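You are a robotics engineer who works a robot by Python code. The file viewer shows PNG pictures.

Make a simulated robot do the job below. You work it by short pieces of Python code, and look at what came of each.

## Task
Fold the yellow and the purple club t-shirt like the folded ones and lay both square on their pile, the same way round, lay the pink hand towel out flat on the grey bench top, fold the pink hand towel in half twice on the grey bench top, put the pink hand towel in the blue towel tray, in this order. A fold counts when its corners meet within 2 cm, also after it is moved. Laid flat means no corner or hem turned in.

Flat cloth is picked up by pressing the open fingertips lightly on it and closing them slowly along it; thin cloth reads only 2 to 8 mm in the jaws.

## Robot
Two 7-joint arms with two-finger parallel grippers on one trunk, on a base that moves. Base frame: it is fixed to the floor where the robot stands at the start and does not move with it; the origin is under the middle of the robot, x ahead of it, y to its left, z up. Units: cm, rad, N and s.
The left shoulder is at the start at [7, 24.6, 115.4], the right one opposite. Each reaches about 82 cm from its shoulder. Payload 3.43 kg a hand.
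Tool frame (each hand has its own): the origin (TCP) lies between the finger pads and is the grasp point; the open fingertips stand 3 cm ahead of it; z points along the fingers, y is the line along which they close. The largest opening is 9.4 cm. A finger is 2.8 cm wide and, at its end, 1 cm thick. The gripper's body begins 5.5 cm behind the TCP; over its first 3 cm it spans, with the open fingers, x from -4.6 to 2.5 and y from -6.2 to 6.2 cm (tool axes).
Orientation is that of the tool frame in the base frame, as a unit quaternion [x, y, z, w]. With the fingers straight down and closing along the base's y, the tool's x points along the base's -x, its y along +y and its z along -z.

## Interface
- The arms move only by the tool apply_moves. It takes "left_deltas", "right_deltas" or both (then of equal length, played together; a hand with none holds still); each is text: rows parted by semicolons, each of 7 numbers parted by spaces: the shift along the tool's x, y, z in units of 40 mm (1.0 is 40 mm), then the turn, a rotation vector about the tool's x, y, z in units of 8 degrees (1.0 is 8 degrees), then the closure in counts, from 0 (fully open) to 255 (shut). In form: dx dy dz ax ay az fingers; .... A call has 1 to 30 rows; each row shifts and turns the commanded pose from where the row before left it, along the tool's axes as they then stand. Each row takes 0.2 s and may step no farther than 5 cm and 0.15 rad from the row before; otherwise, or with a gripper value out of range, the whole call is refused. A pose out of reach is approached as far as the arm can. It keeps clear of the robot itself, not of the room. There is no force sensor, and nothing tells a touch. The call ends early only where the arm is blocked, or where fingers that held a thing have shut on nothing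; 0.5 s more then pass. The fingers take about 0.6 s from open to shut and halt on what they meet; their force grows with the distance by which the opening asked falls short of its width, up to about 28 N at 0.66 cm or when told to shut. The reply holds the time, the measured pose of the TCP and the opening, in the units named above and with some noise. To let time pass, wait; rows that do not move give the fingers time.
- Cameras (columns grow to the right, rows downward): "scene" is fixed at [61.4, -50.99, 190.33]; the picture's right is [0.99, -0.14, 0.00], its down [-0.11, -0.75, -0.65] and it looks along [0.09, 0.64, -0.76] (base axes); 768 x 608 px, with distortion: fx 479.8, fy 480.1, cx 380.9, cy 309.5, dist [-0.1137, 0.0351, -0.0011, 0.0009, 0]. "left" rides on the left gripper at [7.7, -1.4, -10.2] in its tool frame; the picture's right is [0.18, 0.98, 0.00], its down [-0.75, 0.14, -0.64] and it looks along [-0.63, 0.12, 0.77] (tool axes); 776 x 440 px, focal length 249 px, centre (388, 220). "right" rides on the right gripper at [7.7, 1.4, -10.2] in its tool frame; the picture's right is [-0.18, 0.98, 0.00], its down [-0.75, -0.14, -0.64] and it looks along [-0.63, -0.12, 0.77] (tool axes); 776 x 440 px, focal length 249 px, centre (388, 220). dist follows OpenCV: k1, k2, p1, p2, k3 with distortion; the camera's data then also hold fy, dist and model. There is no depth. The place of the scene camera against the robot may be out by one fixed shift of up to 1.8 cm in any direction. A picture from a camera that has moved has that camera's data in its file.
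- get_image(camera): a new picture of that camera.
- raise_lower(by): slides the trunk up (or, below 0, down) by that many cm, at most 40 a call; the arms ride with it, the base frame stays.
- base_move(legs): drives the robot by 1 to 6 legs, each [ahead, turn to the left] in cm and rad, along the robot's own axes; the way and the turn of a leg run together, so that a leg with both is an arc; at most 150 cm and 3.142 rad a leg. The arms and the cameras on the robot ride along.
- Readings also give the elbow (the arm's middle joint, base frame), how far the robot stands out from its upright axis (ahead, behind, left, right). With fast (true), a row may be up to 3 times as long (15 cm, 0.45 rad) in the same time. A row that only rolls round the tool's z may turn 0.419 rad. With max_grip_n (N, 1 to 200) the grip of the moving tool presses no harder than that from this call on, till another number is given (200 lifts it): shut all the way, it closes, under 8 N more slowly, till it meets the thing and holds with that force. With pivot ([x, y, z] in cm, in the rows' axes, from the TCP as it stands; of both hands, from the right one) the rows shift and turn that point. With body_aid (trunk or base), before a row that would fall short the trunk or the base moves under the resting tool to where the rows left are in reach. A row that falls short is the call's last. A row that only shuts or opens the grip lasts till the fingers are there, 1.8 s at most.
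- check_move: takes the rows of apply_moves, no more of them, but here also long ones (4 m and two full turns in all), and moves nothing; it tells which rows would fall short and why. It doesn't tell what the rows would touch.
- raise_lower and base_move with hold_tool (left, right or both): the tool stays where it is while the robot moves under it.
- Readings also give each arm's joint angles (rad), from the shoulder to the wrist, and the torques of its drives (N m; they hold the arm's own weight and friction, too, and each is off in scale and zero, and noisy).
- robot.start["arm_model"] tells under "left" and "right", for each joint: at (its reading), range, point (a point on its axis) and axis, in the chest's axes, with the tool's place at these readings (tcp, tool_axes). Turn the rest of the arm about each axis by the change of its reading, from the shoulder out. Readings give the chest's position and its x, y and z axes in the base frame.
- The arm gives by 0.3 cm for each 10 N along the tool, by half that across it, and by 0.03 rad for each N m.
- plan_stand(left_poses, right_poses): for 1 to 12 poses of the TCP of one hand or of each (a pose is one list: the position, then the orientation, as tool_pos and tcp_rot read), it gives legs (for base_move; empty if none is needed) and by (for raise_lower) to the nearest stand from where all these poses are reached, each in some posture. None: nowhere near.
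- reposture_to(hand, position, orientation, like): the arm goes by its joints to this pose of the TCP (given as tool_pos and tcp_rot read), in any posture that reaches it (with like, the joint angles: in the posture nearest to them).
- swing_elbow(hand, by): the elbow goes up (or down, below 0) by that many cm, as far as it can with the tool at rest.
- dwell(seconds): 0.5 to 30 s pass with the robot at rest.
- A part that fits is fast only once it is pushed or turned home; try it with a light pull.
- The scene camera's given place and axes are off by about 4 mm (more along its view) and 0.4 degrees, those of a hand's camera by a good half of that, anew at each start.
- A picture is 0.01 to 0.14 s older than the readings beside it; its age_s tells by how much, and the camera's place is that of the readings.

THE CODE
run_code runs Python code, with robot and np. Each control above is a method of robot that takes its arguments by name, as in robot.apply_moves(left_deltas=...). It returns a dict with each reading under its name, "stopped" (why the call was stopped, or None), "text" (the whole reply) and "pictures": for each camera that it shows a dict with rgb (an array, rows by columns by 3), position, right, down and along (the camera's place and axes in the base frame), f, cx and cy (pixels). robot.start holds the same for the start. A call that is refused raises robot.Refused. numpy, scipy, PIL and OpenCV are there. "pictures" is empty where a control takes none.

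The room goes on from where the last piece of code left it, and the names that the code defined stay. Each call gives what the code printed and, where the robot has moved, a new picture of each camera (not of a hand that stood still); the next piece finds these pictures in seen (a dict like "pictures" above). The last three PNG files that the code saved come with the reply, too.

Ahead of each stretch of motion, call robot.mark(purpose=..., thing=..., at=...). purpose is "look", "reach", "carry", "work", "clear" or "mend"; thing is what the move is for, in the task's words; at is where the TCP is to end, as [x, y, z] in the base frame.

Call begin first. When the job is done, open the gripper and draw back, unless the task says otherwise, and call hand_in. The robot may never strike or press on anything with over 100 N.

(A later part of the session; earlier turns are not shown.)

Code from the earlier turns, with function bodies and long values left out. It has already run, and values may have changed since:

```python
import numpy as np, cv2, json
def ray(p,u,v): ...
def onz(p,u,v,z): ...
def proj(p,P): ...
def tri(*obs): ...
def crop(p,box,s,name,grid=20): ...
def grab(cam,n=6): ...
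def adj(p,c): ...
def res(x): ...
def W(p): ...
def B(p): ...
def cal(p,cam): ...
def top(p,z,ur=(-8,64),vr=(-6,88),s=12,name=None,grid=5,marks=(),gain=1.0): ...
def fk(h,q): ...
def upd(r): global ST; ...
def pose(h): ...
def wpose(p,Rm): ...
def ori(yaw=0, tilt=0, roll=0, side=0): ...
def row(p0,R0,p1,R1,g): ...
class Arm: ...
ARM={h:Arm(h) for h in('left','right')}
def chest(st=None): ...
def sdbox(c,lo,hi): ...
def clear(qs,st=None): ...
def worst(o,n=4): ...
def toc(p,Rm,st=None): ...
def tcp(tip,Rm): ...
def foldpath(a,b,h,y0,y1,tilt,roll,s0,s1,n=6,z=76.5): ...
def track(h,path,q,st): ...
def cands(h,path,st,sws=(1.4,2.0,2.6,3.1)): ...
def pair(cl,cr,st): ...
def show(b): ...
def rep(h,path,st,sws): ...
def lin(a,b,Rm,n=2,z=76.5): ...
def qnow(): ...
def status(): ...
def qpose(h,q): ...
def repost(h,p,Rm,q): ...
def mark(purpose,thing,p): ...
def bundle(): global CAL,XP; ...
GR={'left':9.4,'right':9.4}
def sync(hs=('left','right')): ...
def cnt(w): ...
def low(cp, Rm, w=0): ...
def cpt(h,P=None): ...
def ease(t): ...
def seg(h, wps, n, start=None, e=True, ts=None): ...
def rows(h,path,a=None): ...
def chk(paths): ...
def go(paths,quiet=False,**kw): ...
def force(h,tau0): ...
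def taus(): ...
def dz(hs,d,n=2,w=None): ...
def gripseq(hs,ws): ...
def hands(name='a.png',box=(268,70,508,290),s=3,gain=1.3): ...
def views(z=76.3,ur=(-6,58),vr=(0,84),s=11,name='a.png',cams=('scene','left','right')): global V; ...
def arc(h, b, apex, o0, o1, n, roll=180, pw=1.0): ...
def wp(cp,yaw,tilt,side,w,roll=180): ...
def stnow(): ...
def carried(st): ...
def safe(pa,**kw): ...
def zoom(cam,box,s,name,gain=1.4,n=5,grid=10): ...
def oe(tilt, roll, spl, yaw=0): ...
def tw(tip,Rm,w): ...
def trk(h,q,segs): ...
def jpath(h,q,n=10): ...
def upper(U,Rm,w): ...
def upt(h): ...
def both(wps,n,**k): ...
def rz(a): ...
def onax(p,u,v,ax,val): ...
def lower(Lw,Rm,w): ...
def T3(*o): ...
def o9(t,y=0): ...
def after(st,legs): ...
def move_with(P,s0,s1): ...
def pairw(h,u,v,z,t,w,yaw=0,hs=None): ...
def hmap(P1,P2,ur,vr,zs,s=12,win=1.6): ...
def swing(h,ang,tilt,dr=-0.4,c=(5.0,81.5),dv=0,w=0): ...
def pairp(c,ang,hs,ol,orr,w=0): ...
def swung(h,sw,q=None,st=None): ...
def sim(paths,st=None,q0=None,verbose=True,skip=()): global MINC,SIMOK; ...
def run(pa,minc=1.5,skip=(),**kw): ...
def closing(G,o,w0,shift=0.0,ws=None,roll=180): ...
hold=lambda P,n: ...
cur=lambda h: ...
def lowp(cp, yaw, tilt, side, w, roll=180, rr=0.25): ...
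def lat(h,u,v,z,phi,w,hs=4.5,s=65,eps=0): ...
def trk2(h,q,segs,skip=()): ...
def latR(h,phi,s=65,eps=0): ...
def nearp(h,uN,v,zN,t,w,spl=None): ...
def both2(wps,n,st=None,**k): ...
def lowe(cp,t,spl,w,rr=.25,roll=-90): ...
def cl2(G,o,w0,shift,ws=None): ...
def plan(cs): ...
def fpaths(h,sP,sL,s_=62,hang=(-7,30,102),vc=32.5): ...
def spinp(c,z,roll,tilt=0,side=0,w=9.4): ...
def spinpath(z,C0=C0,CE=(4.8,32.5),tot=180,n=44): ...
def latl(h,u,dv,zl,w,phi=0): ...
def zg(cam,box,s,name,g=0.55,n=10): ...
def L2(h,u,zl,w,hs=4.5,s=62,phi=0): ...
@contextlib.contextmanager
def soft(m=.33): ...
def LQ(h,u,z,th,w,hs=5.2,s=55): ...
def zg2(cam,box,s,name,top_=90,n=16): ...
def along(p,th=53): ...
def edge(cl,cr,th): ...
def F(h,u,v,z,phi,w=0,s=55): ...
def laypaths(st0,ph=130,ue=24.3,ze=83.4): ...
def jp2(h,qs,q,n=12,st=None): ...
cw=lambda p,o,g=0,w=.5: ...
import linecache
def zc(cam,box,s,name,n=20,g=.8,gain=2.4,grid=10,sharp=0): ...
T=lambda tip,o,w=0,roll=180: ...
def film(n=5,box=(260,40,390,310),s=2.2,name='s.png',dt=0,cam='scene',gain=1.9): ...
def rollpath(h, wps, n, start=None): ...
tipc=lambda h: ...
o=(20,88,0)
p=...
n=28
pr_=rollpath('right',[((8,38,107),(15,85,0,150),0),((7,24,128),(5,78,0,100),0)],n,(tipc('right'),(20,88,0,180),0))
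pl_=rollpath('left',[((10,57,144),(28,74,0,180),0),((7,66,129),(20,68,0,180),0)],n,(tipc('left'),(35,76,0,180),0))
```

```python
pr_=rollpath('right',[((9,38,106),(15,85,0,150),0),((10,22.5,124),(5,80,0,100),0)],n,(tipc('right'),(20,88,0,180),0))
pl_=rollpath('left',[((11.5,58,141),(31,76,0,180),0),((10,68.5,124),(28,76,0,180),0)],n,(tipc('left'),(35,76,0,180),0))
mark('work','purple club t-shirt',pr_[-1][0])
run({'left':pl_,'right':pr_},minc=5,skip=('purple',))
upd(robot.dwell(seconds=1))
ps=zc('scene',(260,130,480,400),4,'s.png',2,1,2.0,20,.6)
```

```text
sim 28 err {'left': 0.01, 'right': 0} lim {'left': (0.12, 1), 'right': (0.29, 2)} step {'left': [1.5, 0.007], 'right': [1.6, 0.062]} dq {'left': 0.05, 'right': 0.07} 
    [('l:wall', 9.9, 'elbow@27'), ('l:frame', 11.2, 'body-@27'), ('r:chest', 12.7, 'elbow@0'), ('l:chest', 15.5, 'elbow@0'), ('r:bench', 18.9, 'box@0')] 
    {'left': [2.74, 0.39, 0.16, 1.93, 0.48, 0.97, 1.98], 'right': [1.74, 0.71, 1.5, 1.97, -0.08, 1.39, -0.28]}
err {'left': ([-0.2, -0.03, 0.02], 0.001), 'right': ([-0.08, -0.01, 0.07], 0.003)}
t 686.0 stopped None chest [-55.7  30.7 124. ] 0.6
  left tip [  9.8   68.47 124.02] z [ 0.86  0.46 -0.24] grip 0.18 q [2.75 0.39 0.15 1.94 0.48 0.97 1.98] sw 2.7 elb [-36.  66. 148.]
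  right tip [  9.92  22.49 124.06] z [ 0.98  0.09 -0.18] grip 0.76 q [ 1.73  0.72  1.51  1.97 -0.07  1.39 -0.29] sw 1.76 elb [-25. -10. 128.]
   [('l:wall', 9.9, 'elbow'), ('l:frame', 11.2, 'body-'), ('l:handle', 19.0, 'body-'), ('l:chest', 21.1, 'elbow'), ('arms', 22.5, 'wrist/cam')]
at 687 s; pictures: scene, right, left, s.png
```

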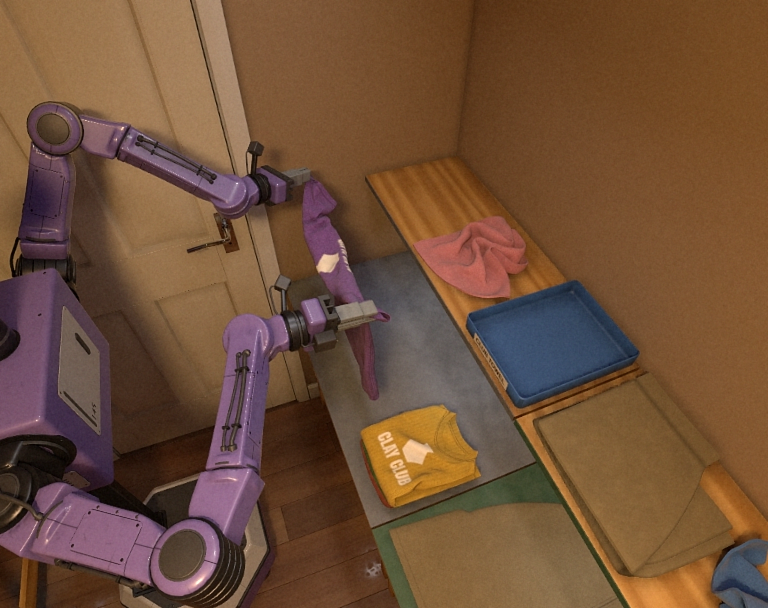

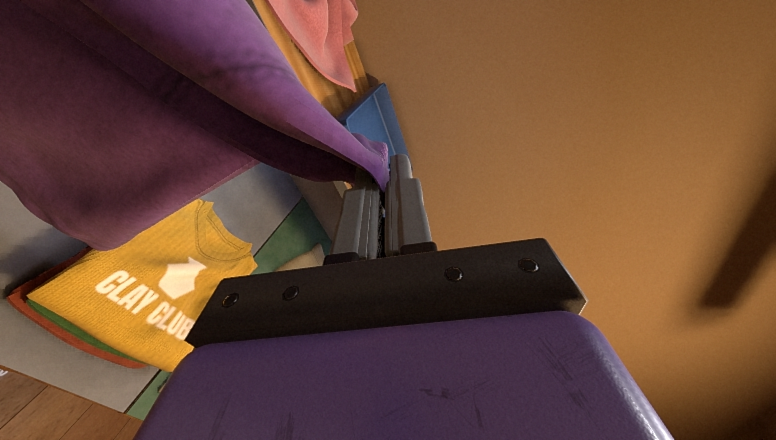

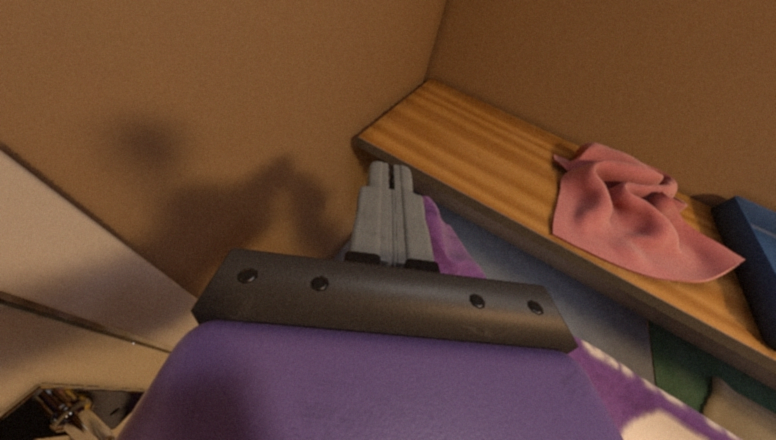

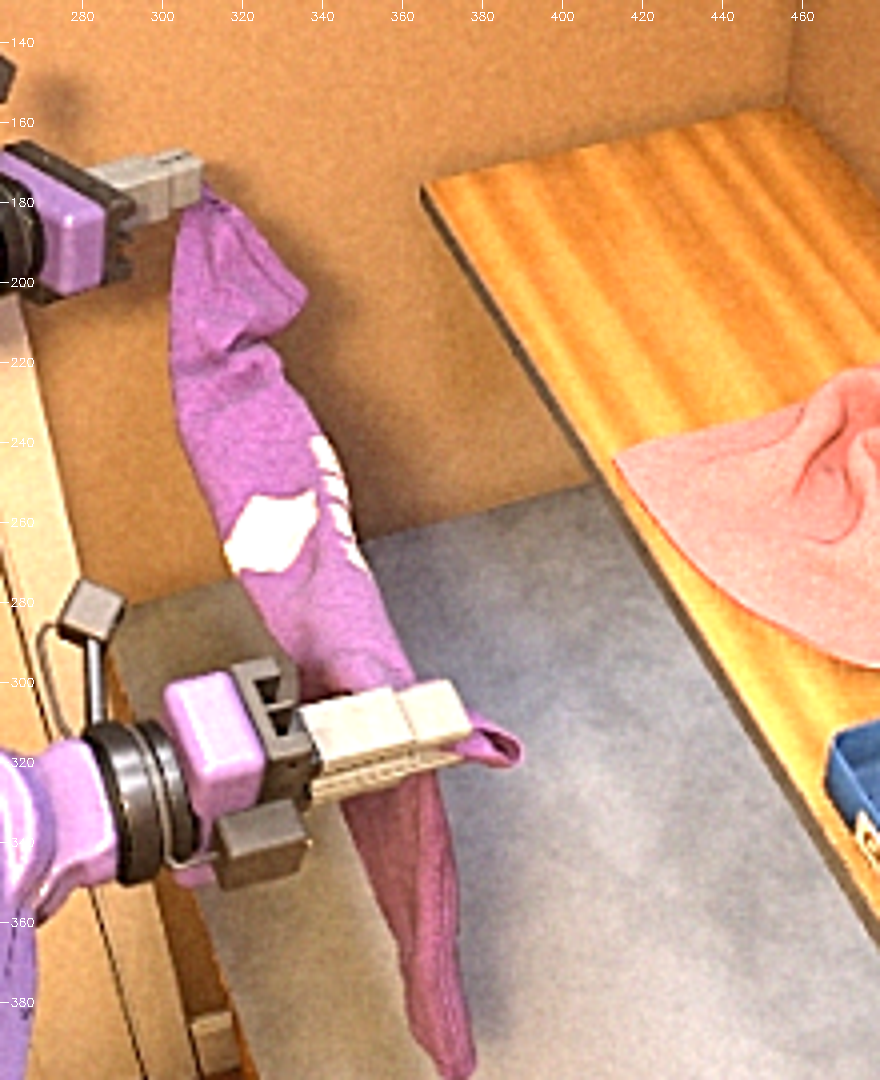

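```python
s0=stnow(); s1=after(s0,[[-16,.056]]); s2=(*s1[:3],115); s3=after(s2,[[40,0]]); print(np.round(s1,1),np.round(s3,1))
C2=carried(s2); tp=lambda P:(P[0]+3*P[1][:,2]).round(1)
print({h:tp(C2[h]) for h in C2})
def stage1(C2,hd):
    n=14
    a=rollpath('left',[((-5,67,93),(28,66,0,180),0)],n,(tp(C2['left']),(28+hd,76,0,180),0))
    b=rollpath('right',[((-5,20.5,93),(-5,68,0,100),0)],n,(tp(C2['right']),(5+hd,80,0,100),0))
    return {'left':a,'right':b}
pa=stage1(C2,3.2)
with soft():
    q2=sim(pa,s2,qnow(),skip=('purple',))
    for d in (10,20,30,40): print(d,worst(clear(q2,after(s2,[[d,0]])),3))
    C3={h:move_with(pa[h][-1],s2,s3) for h in pa}; print({h:tp(C3[h]) for h in C3})
    a=rollpath('left',[((37.5,70.5,84),(28,52,0,180),0),((38,71,78.2),(28,44,0,180),0)],12,(tp(C3['left']),(28,66,0,180),0))
    b=rollpath('right',[((38.5,21.5,86),(-18,54,0,110),0),((39,20.7,80),(-26,44,0,115),0)],12,(tp(C3['right']),(-5,68,0,100),0))
    q3=sim({'left':a,'right':b},s3,q2,skip=('purple',))
```

```text
[-71.7  30.1   3.9 124. ] [-31.8  32.8   3.9 115. ]
{'left': array([ -8.2,  71.5, 115. ]), 'right': array([ -5.6,  25.6, 115. ])}
sim 14 err {'left': 0, 'right': 0.01} lim {'left': (0.25, 1), 'right': (0.55, 4)} step {'left': [2.0, 0.016], 'right': [1.9, 0.028]} dq {'left': 0.05, 'right': 0.03} 
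    [('l:handle', 4.5, 'f-@5'), ('l:frame', 8.6, 'f-@0'), ('l:wall', 9.5, 'elbow@0'), ('r:pile', 20.2, 'body-@13'), ('l:chest', 20.6, 'elbow@9')] 
    {'left': [2.16, 0.32, 0.27, 1.71, 0.29, 1.03, 2.21], 'right': [1.45, 0.64, 1.32, 1.81, -0.29, 1.52, -0.07]}
10 [('l:handle', 7.3, 'body-'), ('l:wall', 10.2, 'elbow'), ('l:frame', 11.2, 'f-')]
20 [('r:pile', 8.4, 'body-'), ('l:wall', 9.5, 'elbow'), ('l:handle', 9.7, 'fa2')]
30 [('l:frame', 7.0, 'elbow'), ('r:pile', 8.5, 'body-'), ('l:wall', 8.9, 'elbow')]
40 [('l:shelf', 1.1, 'cam'), ('r:shelf', 5.3, 'body+'), ('l:frame', 6.3, 'elbow')]
{'left': array([34.9, 69.7, 93. ]), 'right': array([34.9, 23.2, 93. ])}
sim 12 err {'left': 0.01, 'right': 0} lim {'left': (0.7, 2), 'right': (0.73, 4)} step {'left': [1.5, 0.04], 'right': [1.3, 0.073]} dq {'left': 0.07, 'right': 0.07} 
    [('l:shelf', 1.2, 'cam@0'), ('r:pile', 1.4, 'body-@11'), ('r:shelf', 5.4, 'body+@0'), ('l:frame', 6.1, 'elbow@3'), ('l:bench', 6.2, 'body-@11')] 
    {'left': [1.77, 0.3, 0.35, 1.17, 0.95, 0.55, 1.8], 'right': [1.23, 0.35, 1.53, 1.17, 0.1, 1.48, 0.07]}
at 687 s; pictures: none, as the robot has not moved
```

```python
mark('carry','purple club t-shirt',(-7,44,92))
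upd(robot.base_move(legs=[[-16,.056]])); upd(robot.raise_lower(by=-9)); sync(); GR['left']=GR['right']=0
s2=stnow(); print(np.round(s2,1)); hd=s2[2]-.6
n=14
pa={'left':rollpath('left',[((-5,67,90),(28,68,0,180),0)],n,(tipc('left'),(28+hd,76,0,180),0)),'right':rollpath('right',[((-5,20,91),(-5,68,0,100),0)],n,(tipc('right'),(5+hd,80,0,100),0))}
run(pa,minc=3,skip=('purple',))
ps=zc('scene',(200,220,420,480),4,'s.png',2,1,2.0,20,.6)
```

```text
[-71.8  30.1   3.8 115. ]
sim 14 err {'left': 0, 'right': 0} lim {'left': (0.25, 1), 'right': (0.54, 4)} step {'left': [2.3, 0.013], 'right': [2.1, 0.028]} dq {'left': 0.06, 'right': 0.03} 
    [('l:handle', 4.4, 'f-@4'), ('l:frame', 8.7, 'f-@0'), ('l:wall', 9.5, 'elbow@0'), ('l:bench', 18.3, 'body+@13'), ('r:pile', 19.3, 'body-@13')] 
    {'left': [2.06, 0.3, 0.26, 1.66, 0.19, 1.1, 2.28], 'right': [1.41, 0.64, 1.31, 1.78, -0.33, 1.48, -0.03]}
err {'left': ([-0.03, 0.03, -0.11], 0.005), 'right': ([0.01, 0.06, -0.11], 0.003)}
t 695.0 stopped None chest [-71.8  30.1 115.1] 3.8
  left tip [-5.02 67.01 89.89] z [ 0.82  0.43 -0.37] grip 0.18 q [2.06 0.3  0.26 1.66 0.18 1.1  2.28] sw 2.74 elb [-41.  65. 126.]
  right tip [-4.99 20.05 90.89] z [ 0.92 -0.08 -0.37] grip 0.76 q [ 1.41  0.64  1.3   1.78 -0.33  1.48 -0.03] sw 1.77 elb [-38.  -7. 110.]
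   [('l:handle', 8.0, 'f-'), ('l:wall', 11.4, 'elbow'), ('l:frame', 11.8, 'f-'), ('l:bench', 18.3, 'body+'), ('r:pile', 19.2, 'body-')]
at 695 s; pictures: scene, right, left, s.png
```

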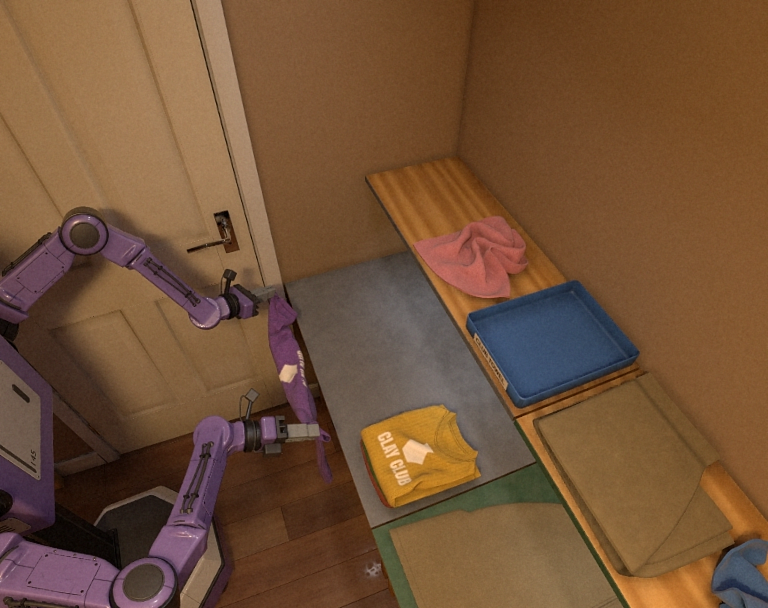

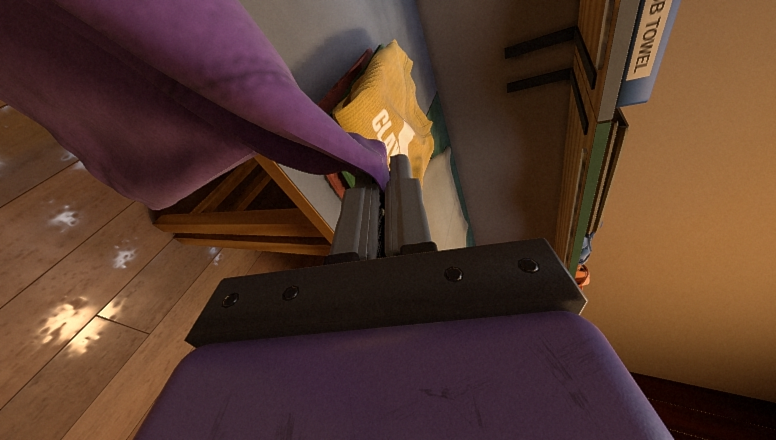

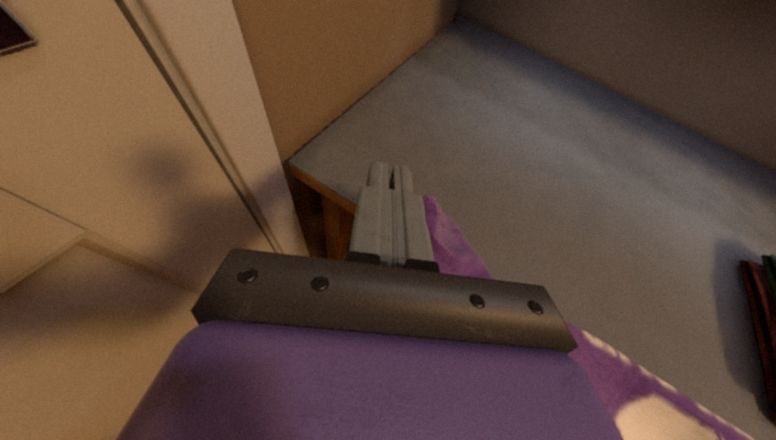

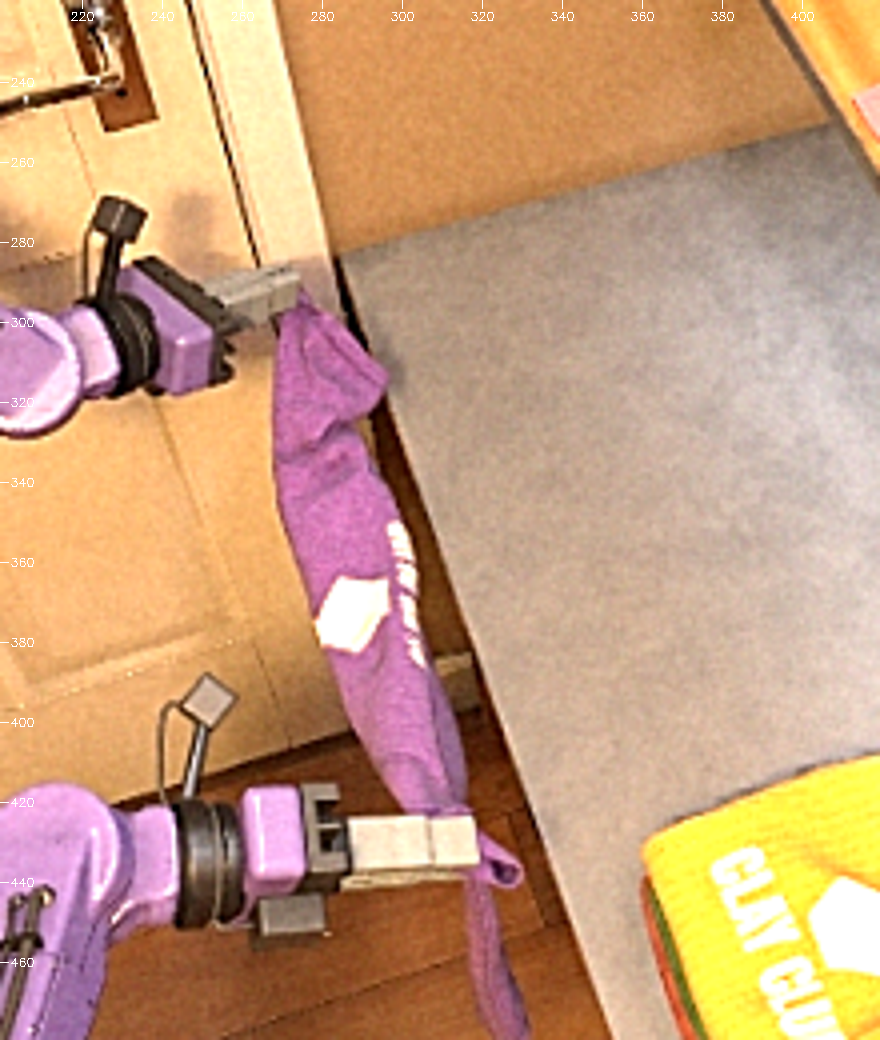

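```python
s3=after(stnow(),[[40,0]])
for d in (20,30,40): print(d,worst(clear(qnow(),after(stnow(),[[d,0]])),3))
mark('carry','purple club t-shirt',(32,46,91))
upd(robot.base_move(legs=[[40,0]])); sync(); GR['left']=GR['right']=0; status()
ps=zoom('scene',(260,220,500,460),4,'s.png',1.8,4,20)
```

```text
20 [('r:pile', 6.3, 'body-'), ('l:handle', 9.2, 'fa1'), ('l:wall', 10.1, 'elbow')]
30 [('r:pile', 6.4, 'body-'), ('l:frame', 7.6, 'elbow'), ('l:wall', 9.5, 'elbow')]
40 [('l:shelf', 4.0, 'cam'), ('r:pile', 6.4, 'body-'), ('l:frame', 6.9, 'elbow')]
t 698.4 stopped None chest [-32.   32.8 115.1] 3.8
  left tip [34.7  69.69 89.86] z [ 0.82  0.43 -0.37] grip 0.18 q [2.06 0.3  0.26 1.66 0.18 1.1  2.28] sw 2.74 elb [ -1.  67. 126.]
  right tip [34.8  22.66 90.85] z [ 0.92 -0.08 -0.38] grip 0.76 q [ 1.41  0.64  1.3   1.78 -0.33  1.48 -0.03] sw 1.77 elb [  2.  -5. 110.]
   [('l:shelf', 4.2, 'cam'), ('r:pile', 6.3, 'body-'), ('l:frame', 6.9, 'elbow'), ('r:shelf', 7.3, 'body+'), ('l:wall', 8.8, 'elbow')]
at 699 s; pictures: scene, right, left, s.png
```

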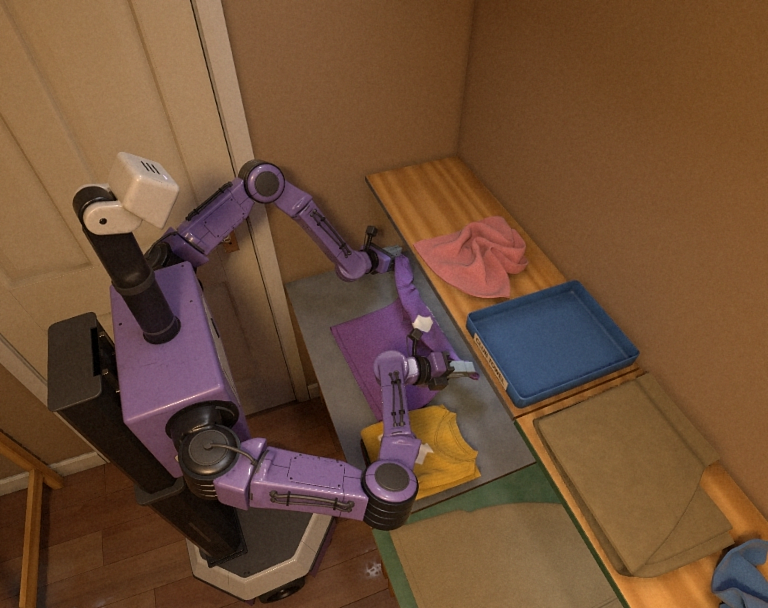

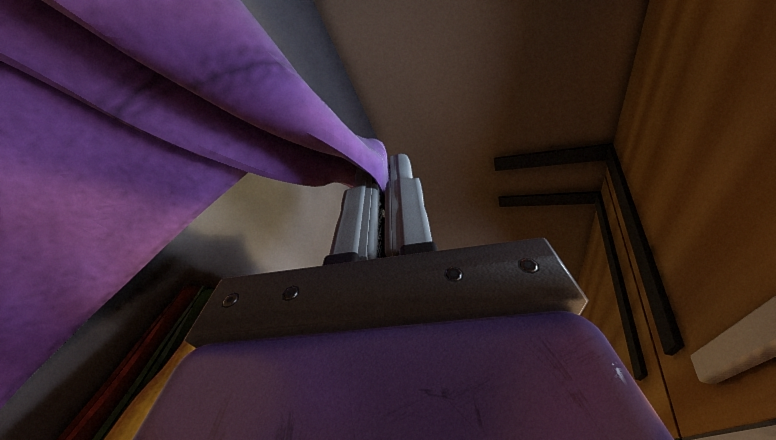

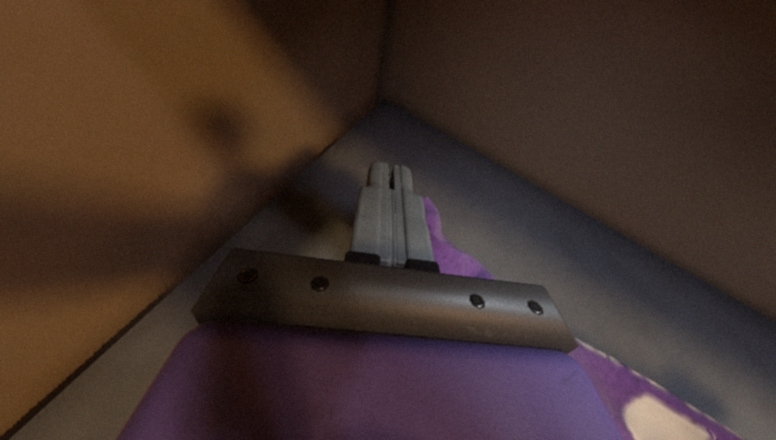

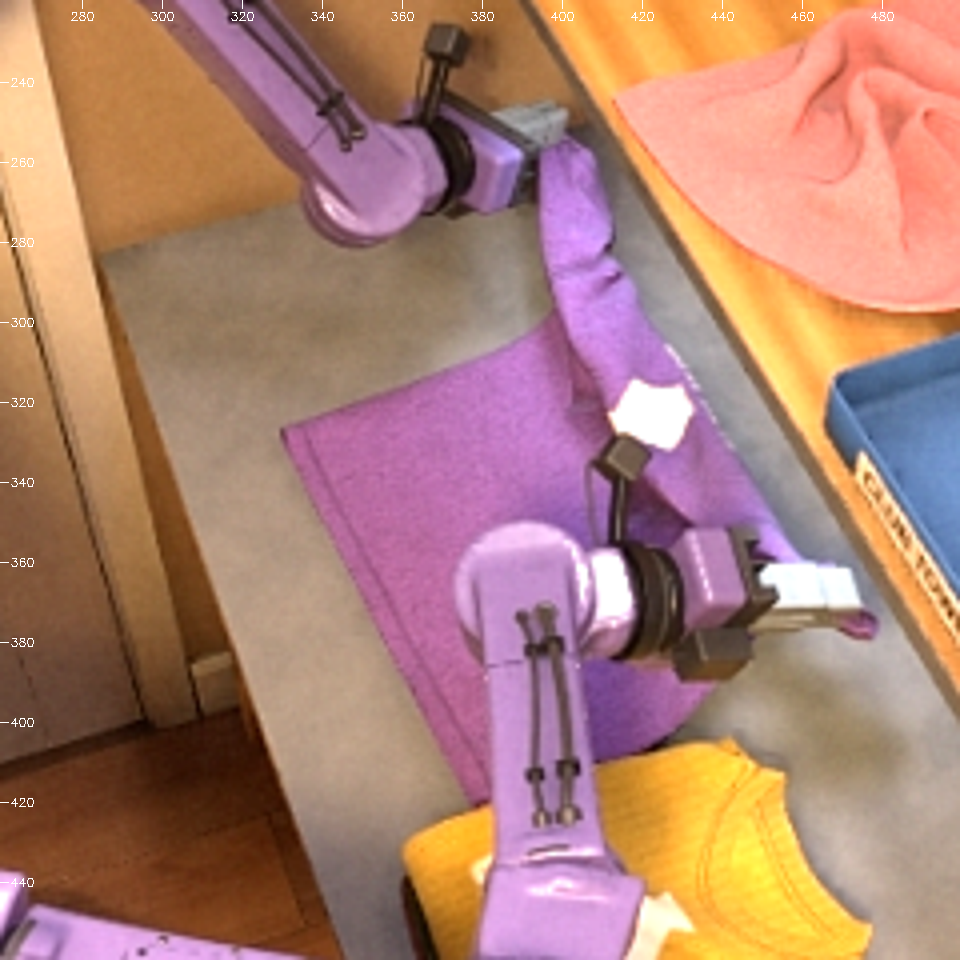

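```python
ps=cal(grab('scene',4),'scene'); top(ps,76,(-4,50),(10,82),14,'t.png',gain=1.7);
a=rollpath('left',[((40,70.3,85),(28,54,0,180),0),((43,70.5,78.2),(26,46,0,180),0)],12,(tipc('left'),(28,68,0,180),0))
b=rollpath('right',[((41,21.5,86),(-14,56,0,110),0),((44,20.3,79.3),(-22,46,0,120),0)],12,(tipc('right'),(-5,68,0,100),0))
with soft(): sim({'left':a,'right':b},skip=('purple',))
```

```text
sim 12 err {'left': 0, 'right': 0} lim {'left': (0.64, 2), 'right': (0.62, 2)} step {'left': [1.5, 0.044], 'right': [1.5, 0.071]} dq {'left': 0.11, 'right': 0.09} 
    [('r:pile', 3.0, 'body-@9'), ('l:shelf', 3.8, 'cam@1'), ('r:shelf', 5.2, 'wrist@6'), ('r:bench', 5.5, 'body-@11'), ('l:bench', 5.9, 'body+@11')] 
    {'left': [1.59, 0.23, 0.45, 0.8, 1.21, 0.5, 1.46], 'right': [1.2, 0.22, 1.59, 0.86, 0.15, 1.23, 0.08]}
at 703 s; pictures: t.png
```

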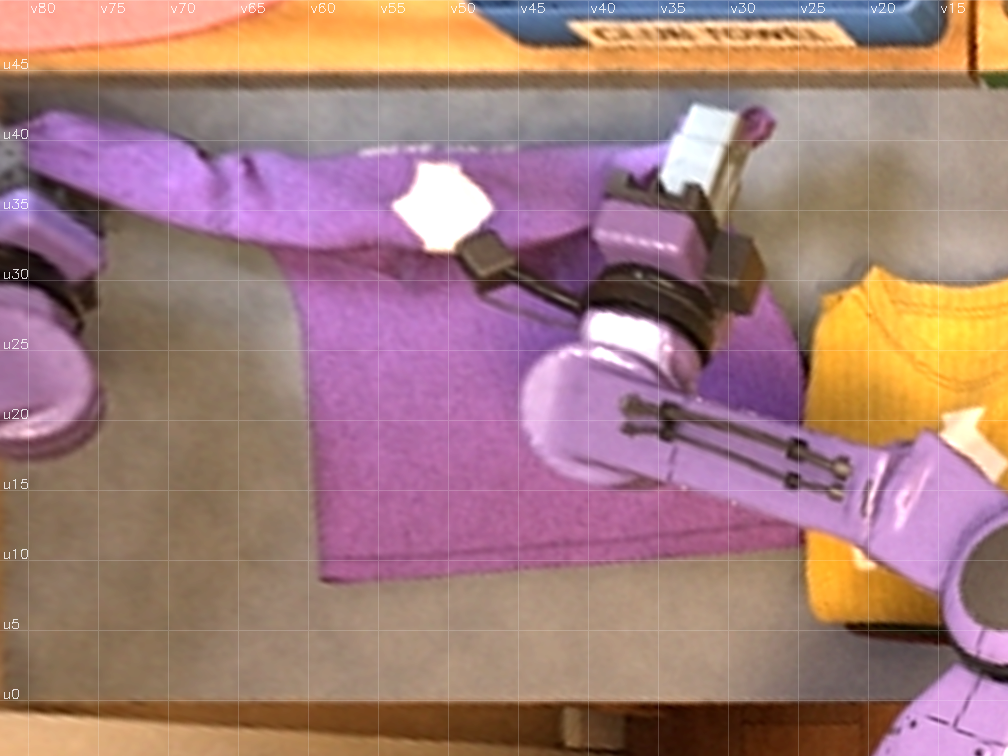

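```python
a=rollpath('left',[((40.5,70,85),(28,54,0,180),0),((43.8,70.2,78.2),(26,46,0,180),0)],12,(tipc('left'),(28,68,0,180),0))
b=rollpath('right',[((41.5,21.5,86),(-14,56,0,110),0),((45.3,20.2,79.3),(-22,46,0,120),0)],12,(tipc('right'),(-5,68,0,100),0))
mark('work','purple club t-shirt',a[-1][0])
run({'left':a,'right':b},skip=('purple',))
views(76.5,(0,58),(10,82),13)
```

```text
sim 12 err {'left': 0, 'right': 0} lim {'left': (0.62, 2), 'right': (0.56, 2)} step {'left': [1.5, 0.044], 'right': [1.6, 0.071]} dq {'left': 0.12, 'right': 0.11} 
    [('r:pile', 3.7, 'body-@8'), ('l:shelf', 3.7, 'cam@1'), ('r:shelf', 5.0, 'wrist@6'), ('r:bench', 5.5, 'body-@11'), ('l:bench', 5.9, 'body+@11')] 
    {'left': [1.55, 0.22, 0.49, 0.72, 1.28, 0.51, 1.36], 'right': [1.2, 0.16, 1.61, 0.73, 0.18, 1.17, 0.05]}
err {'left': ([-0.07, -0.01, 0.11], 0.008), 'right': ([-0.03, 0.03, 0.06], 0.005)}
t 706.7 stopped None chest [-32.1  32.8 115.1] 3.8
  left tip [43.74 70.19 78.32] z [ 0.65  0.32 -0.69] grip 0.18 q [1.55 0.23 0.51 0.73 1.23 0.52 1.38] sw 2.59 elb [  1.  65. 112.]
  right tip [45.27 20.22 79.36] z [ 0.67 -0.27 -0.69] grip 0.74 q [1.22 0.16 1.57 0.73 0.21 1.17 0.06] sw 1.55 elb [  4.   9. 105.]
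   [('r:pile', 4.2, 'body-'), ('r:bench', 5.6, 'body-'), ('l:bench', 5.9, 'body+'), ('l:shelf', 6.7, 'fa2'), ('r:shelf', 7.0, 'fa3')]
at 707 s; pictures: scene, right, left, a.png, b.png, c.png
```

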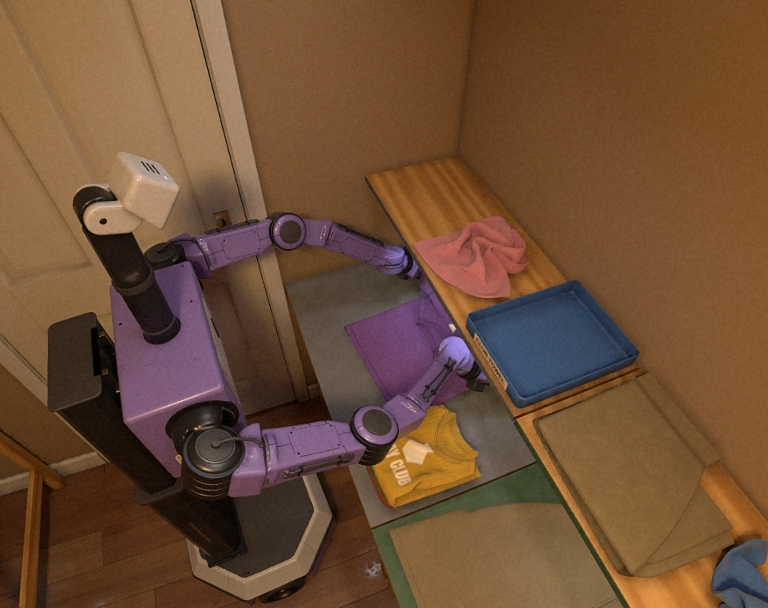

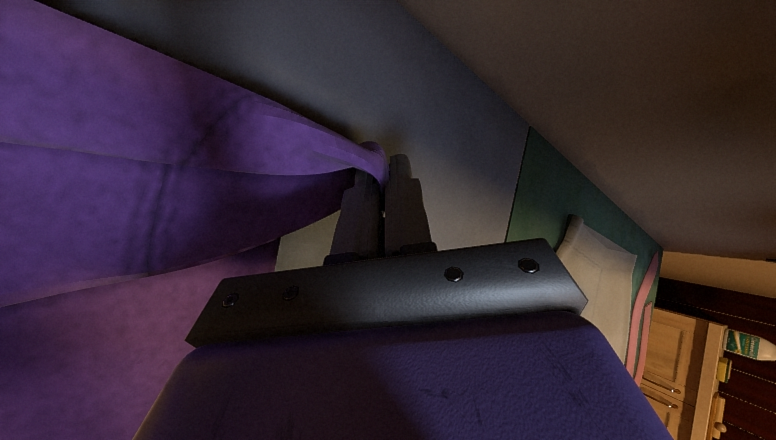

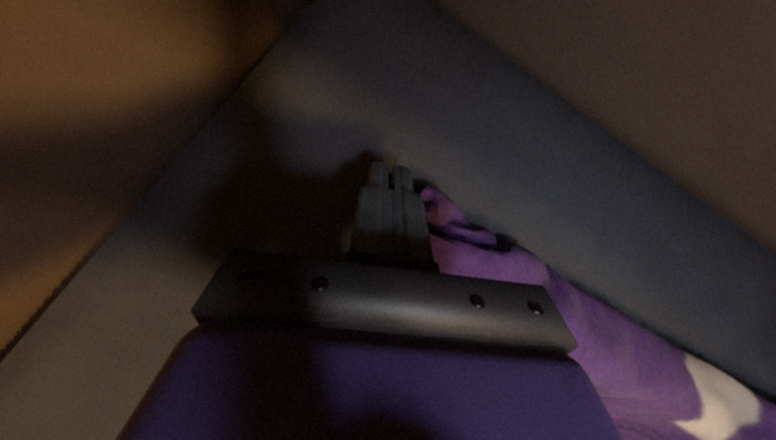

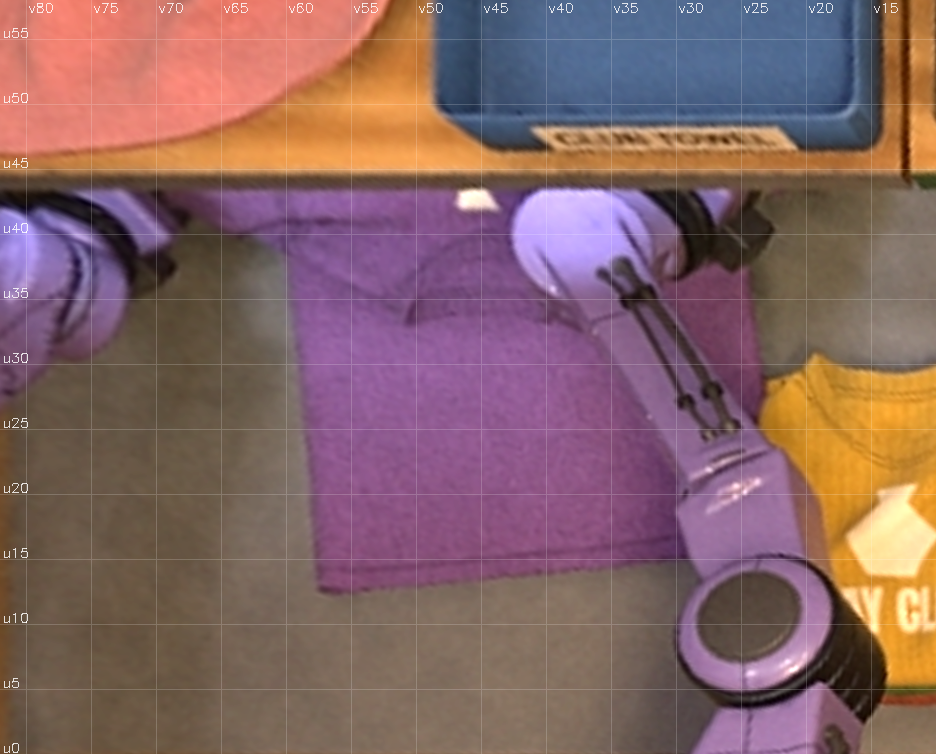

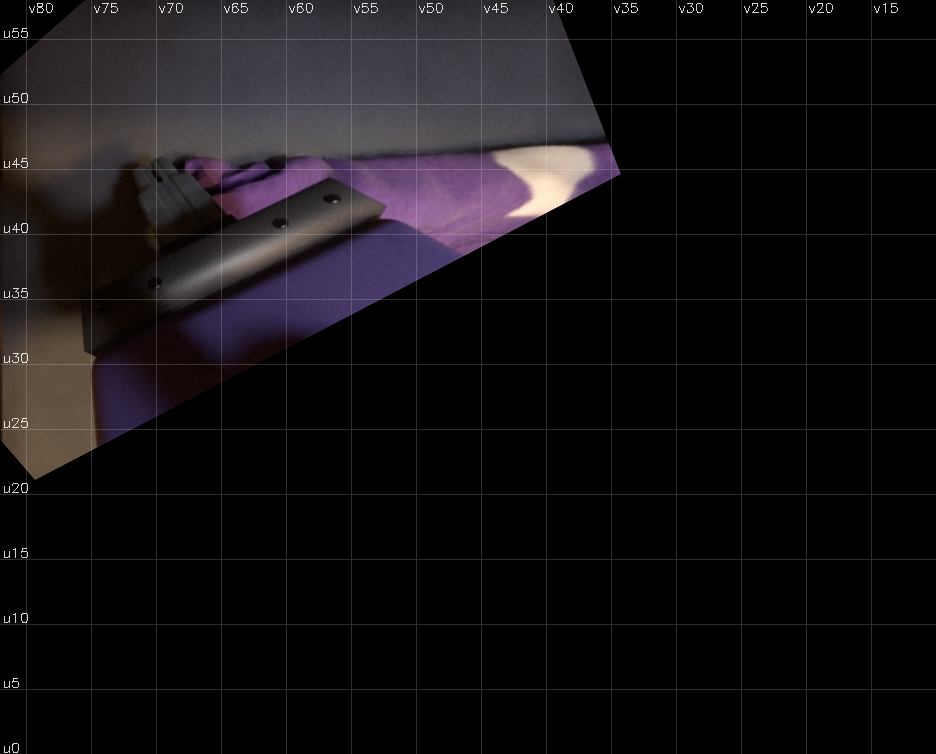

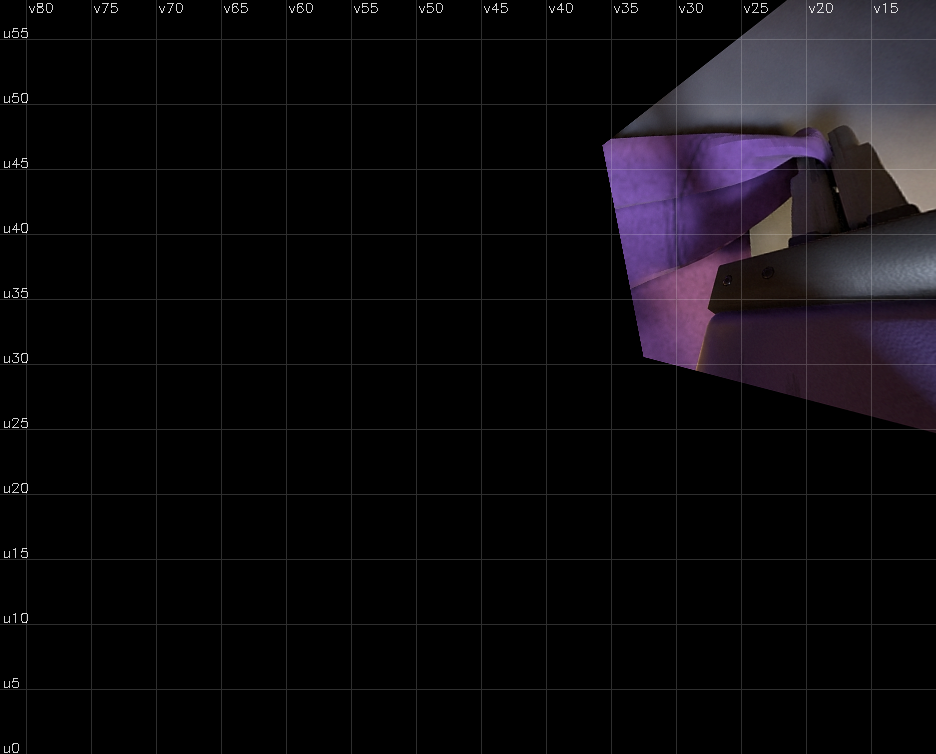

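```python
import re
idx=[i for i in range(60,175) if any('76.05' in l for l in linecache.getlines('code%d'%i))]
print(idx)
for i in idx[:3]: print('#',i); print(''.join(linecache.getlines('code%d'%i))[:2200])
```

```text
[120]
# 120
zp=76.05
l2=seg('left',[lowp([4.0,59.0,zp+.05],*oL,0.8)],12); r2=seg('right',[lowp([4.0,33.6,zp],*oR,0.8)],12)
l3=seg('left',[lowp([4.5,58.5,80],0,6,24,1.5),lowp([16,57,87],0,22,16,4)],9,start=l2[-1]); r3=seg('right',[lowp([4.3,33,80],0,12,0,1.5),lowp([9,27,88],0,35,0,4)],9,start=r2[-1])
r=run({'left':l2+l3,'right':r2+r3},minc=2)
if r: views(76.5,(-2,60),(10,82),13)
at 707 s; pictures: none, as the robot has not moved
```

```python
a=rollpath('left',[((43.8,70.8,77.6),(26,46,5,180),2),((43.6,72,77.8),(26,46,8,180),3),((42,72.5,81),(24,46,8,180),3.2),((32,66,85.5),(15,42,10,180),3)],20,(tipc('left'),(26,46,0,180),0))
b=rollpath('right',[((45.3,20,79.3),(-22,46,0,100),2.2),((45.6,17.6,79.6),(-24,46,0,95),3),((45,16.5,83.5),(-20,48,0,110),3),((32,26,87),(-5,44,0,170),3)],20,(tipc('right'),(-22,46,0,120),0))
with soft(): sim({'left':a,'right':b},skip=('purple',))
```

```text
sim 20 err {'left': 0.01, 'right': 0.01} lim {'left': (0.54, 4), 'right': (0.56, 2)} step {'left': [1.4, 0.036], 'right': [1.7, 0.131]} dq {'left': 0.12, 'right': 0.12} 
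    [('r:shelf', 2.2, 'wrist@11'), ('r:pile', 3.5, 'body-@2'), ('r:tray', 3.9, 'wrist@10'), ('l:shelf', 4.0, 'wrist@12'), ('r:towel', 4.8, 'wrist@11')] 
    {'left': [2.1, 0.34, 0.33, 1.63, 0.84, 0.7, 1.63], 'right': [1.17, 0.56, 1.71, 1.69, 0.0, 1.59, 0.73]}
at 707 s; pictures: none, as the robot has not moved
```

```python
b=rollpath('right',[((45.3,20,79.3),(-22,46,0,100),2.2),((45.6,17.6,79.6),(-24,48,0,95),3),((44.5,17,83),(-20,55,0,112),3),((31,26,87),(-5,48,0,170),3)],20,(tipc('right'),(-22,46,0,120),0))
mark('clear','purple club t-shirt',a[-1][0])
run({'left':a,'right':b},minc=2.5,skip=('purple',))
views(76.5,(0,58),(10,82),13)
```

```text
sim 20 err {'left': 0.01, 'right': 0.01} lim {'left': (0.54, 4), 'right': (0.56, 2)} step {'left': [1.4, 0.036], 'right': [1.7, 0.132]} dq {'left': 0.12, 'right': 0.15} 
    [('r:pile', 3.2, 'body-@6'), ('r:shelf', 4.0, 'cam@17'), ('l:shelf', 4.0, 'wrist@12'), ('l:bench', 5.0, 'body+@2'), ('r:bench', 5.5, 'body-@1')] 
    {'left': [2.1, 0.34, 0.33, 1.63, 0.84, 0.7, 1.63], 'right': [1.16, 0.58, 1.67, 1.75, -0.1, 1.6, 0.8]}
err {'left': ([-0.09, 0.06, 0.1], 0.004), 'right': ([-0.11, 0.08, 0.06], 0.004)}
t 711.1 stopped None chest [-32.1  32.8 115.1] 3.8
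  left tip [31.9  66.06 85.6 ] z [ 0.61  0.3  -0.73] grip 3.18 q [2.11 0.32 0.32 1.63 0.85 0.69 1.65] sw 2.7 elb [ -2.  68. 127.]
  right tip [30.89 26.07 87.06] z [ 0.74 -0.07 -0.67] grip 2.84 q [ 1.13  0.57  1.7   1.75 -0.13  1.62  0.78] sw 1.44 elb [  1.  -3. 104.]
   [('r:shelf', 4.2, 'cam'), ('l:shelf', 4.7, 'cam'), ('r:towel', 5.9, 'cam'), ('l:frame', 6.5, 'elbow'), ('r:tray', 6.6, 'cam')]
at 711 s; pictures: scene, right, left, a.png, b.png, c.png
```

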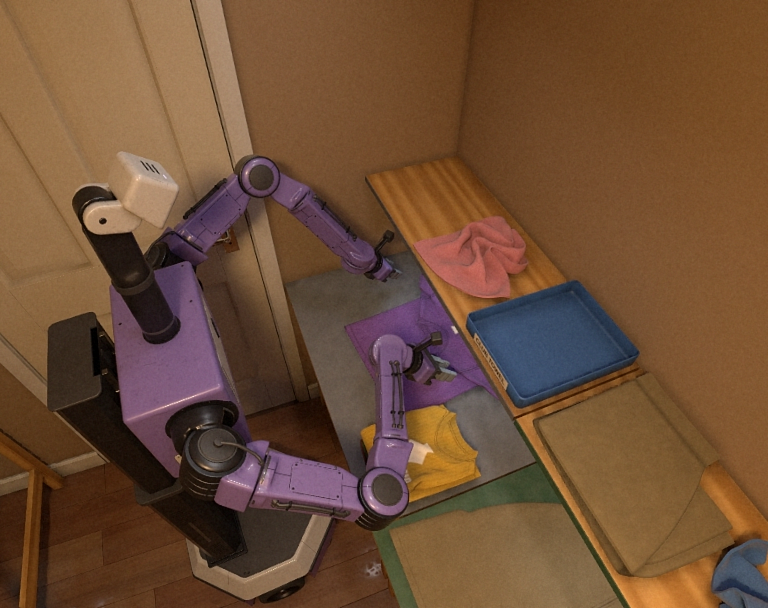

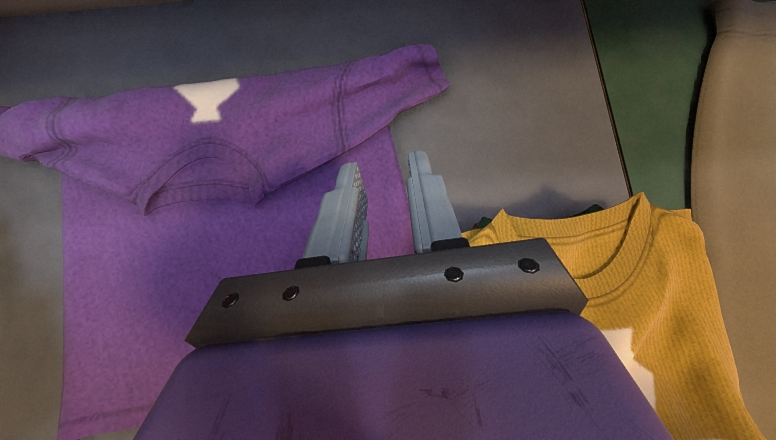

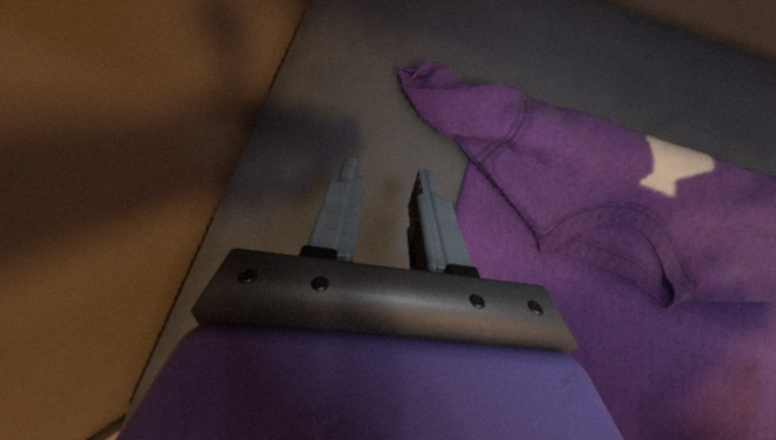

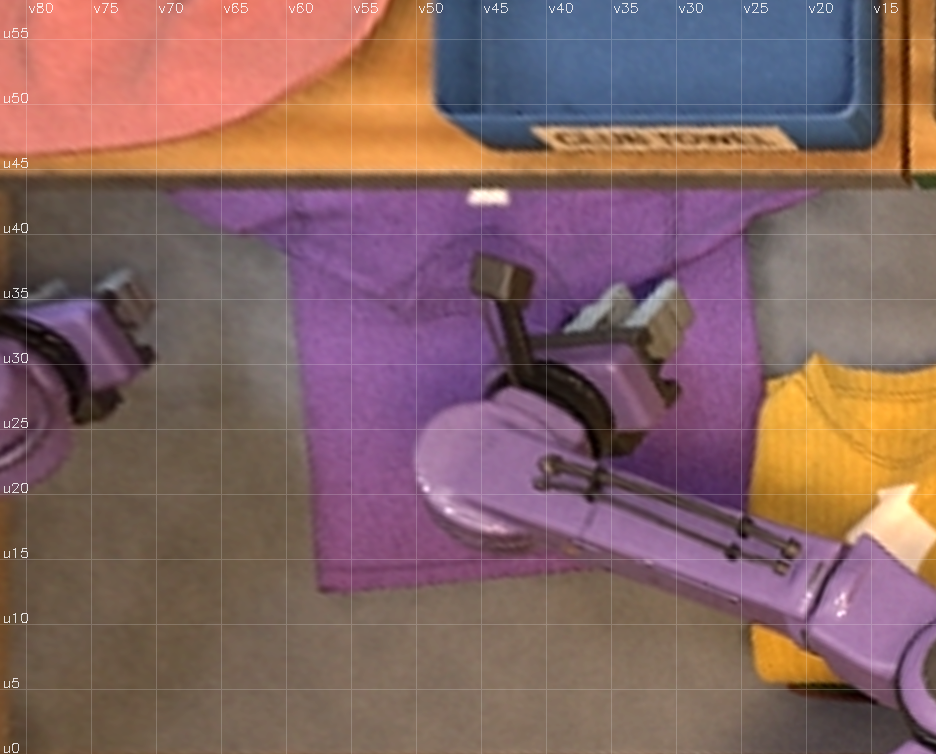

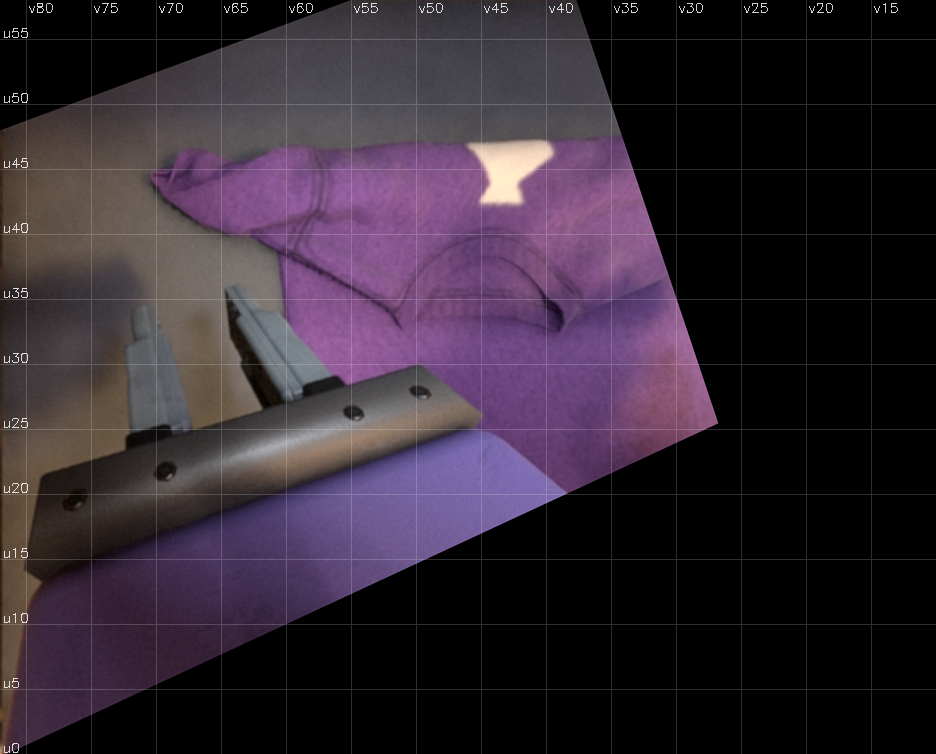

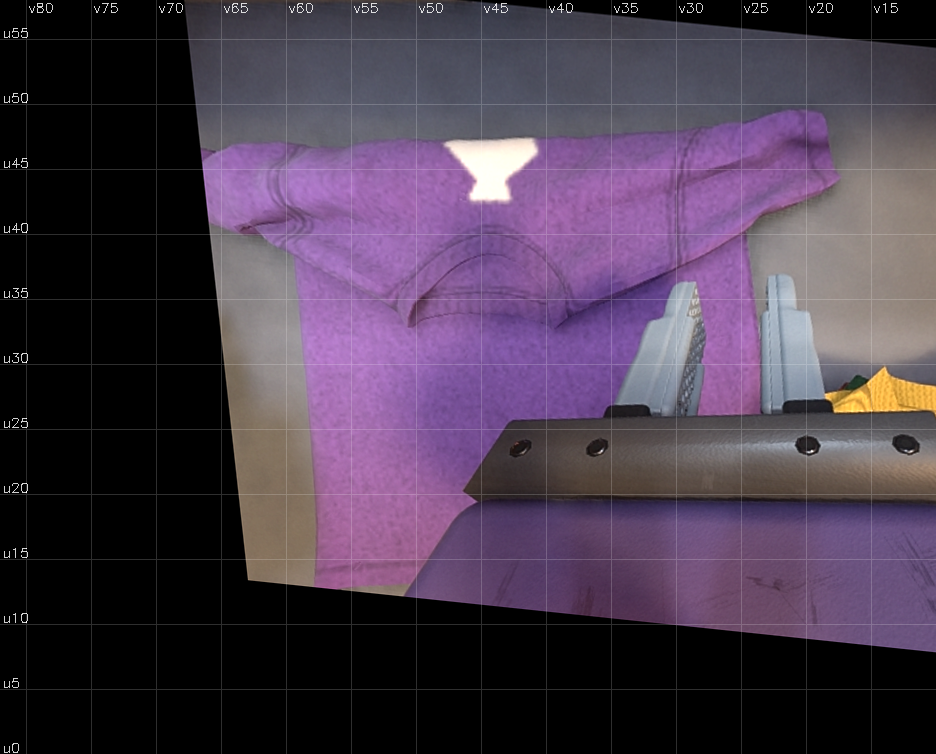

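```python
zp=76.07; oL=(0,6,22); oR=(0,10,0)
l1=seg('left',[lowp([22,58,83],6,26,16,2),lowp([15.2,52,79.5],0,10,21,1),lowp([14.4,51.5,zp],*oL,0.8)],14)
r1=seg('right',[lowp([22,28,85],-2,30,0,2),lowp([16.8,29,80],0,14,0,1),lowp([16.3,29,zp],*oR,0.8)],14)
l2=seg('left',[lowp([2.8,56.2,zp],*oL,0.8)],14,start=l1[-1]); r2=seg('right',[lowp([2.8,33.6,zp],*oR,0.8)],14,start=r1[-1])
with soft(): sim({'left':l1+l2,'right':r1+r2},skip=('purple',))
mark('reach','purple club t-shirt hem',r1[-1][0])
if MINC>2 and SIMOK:
    T0=taus(); safe({'left':l1,'right':r1}); print({h:force(h,T0[h]) for h in ARM})
    hands('a.png',box=(168,20,608,290),s=1.5,gain=1.5)
```

```text
sim 28 err {'left': 0.01, 'right': 0.01} lim {'left': (0.33, 4), 'right': (0.47, 4)} step {'left': [2.5, 0.068], 'right': [1.9, 0.072]} dq {'left': 0.08, 'right': 0.05} 
    [('r:pile', 2.7, 'body+@13'), ('arms', 3.3, 'wrist/wrist@13'), ('r:shelf', 4.3, 'cam@0'), ('l:shelf', 4.8, 'cam@0'), ('r:towel', 6.0, 'cam@0')] 
    {'left': [2.13, 0.06, 0.4, 2.18, 1.23, 0.88, 1.52], 'right': [0.91, 0.46, 1.6, 2.05, 0.1, 1.98, 0.98]}
err {'left': ([-0.09, -0.02, 0.27], 0.005), 'right': ([-0.1, 0.06, 0.11], 0.009)}
t 714.6 stopped None chest [-32.2  32.8 115.1] 3.8
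  left tip [14.32 51.48 76.91] z [ 0.11  0.37 -0.92] grip 0.9 q [2.   0.02 0.51 1.73 1.49 1.03 1.05] sw 2.75 elb [  1.  59. 125.]
  right tip [16.22 29.07 76.39] z [ 0.18  0.   -0.98] grip 0.76 q [0.96 0.52 1.78 1.75 0.3  1.8  0.7 ] sw 1.32 elb [ -1.  -2. 100.]
   [('r:pile', 2.7, 'body+'), ('arms', 3.3, 'wrist/wrist'), ('l:bench', 6.6, 'body+'), ('r:bench', 7.8, 'body+'), ('l:handle', 13.0, 'sh')]
{'left': array([ 4.2, -0.3,  7.5]), 'right': array([4.3, 1.2, 1.2])}
at 715 s; pictures: scene, right, left, a.png
```

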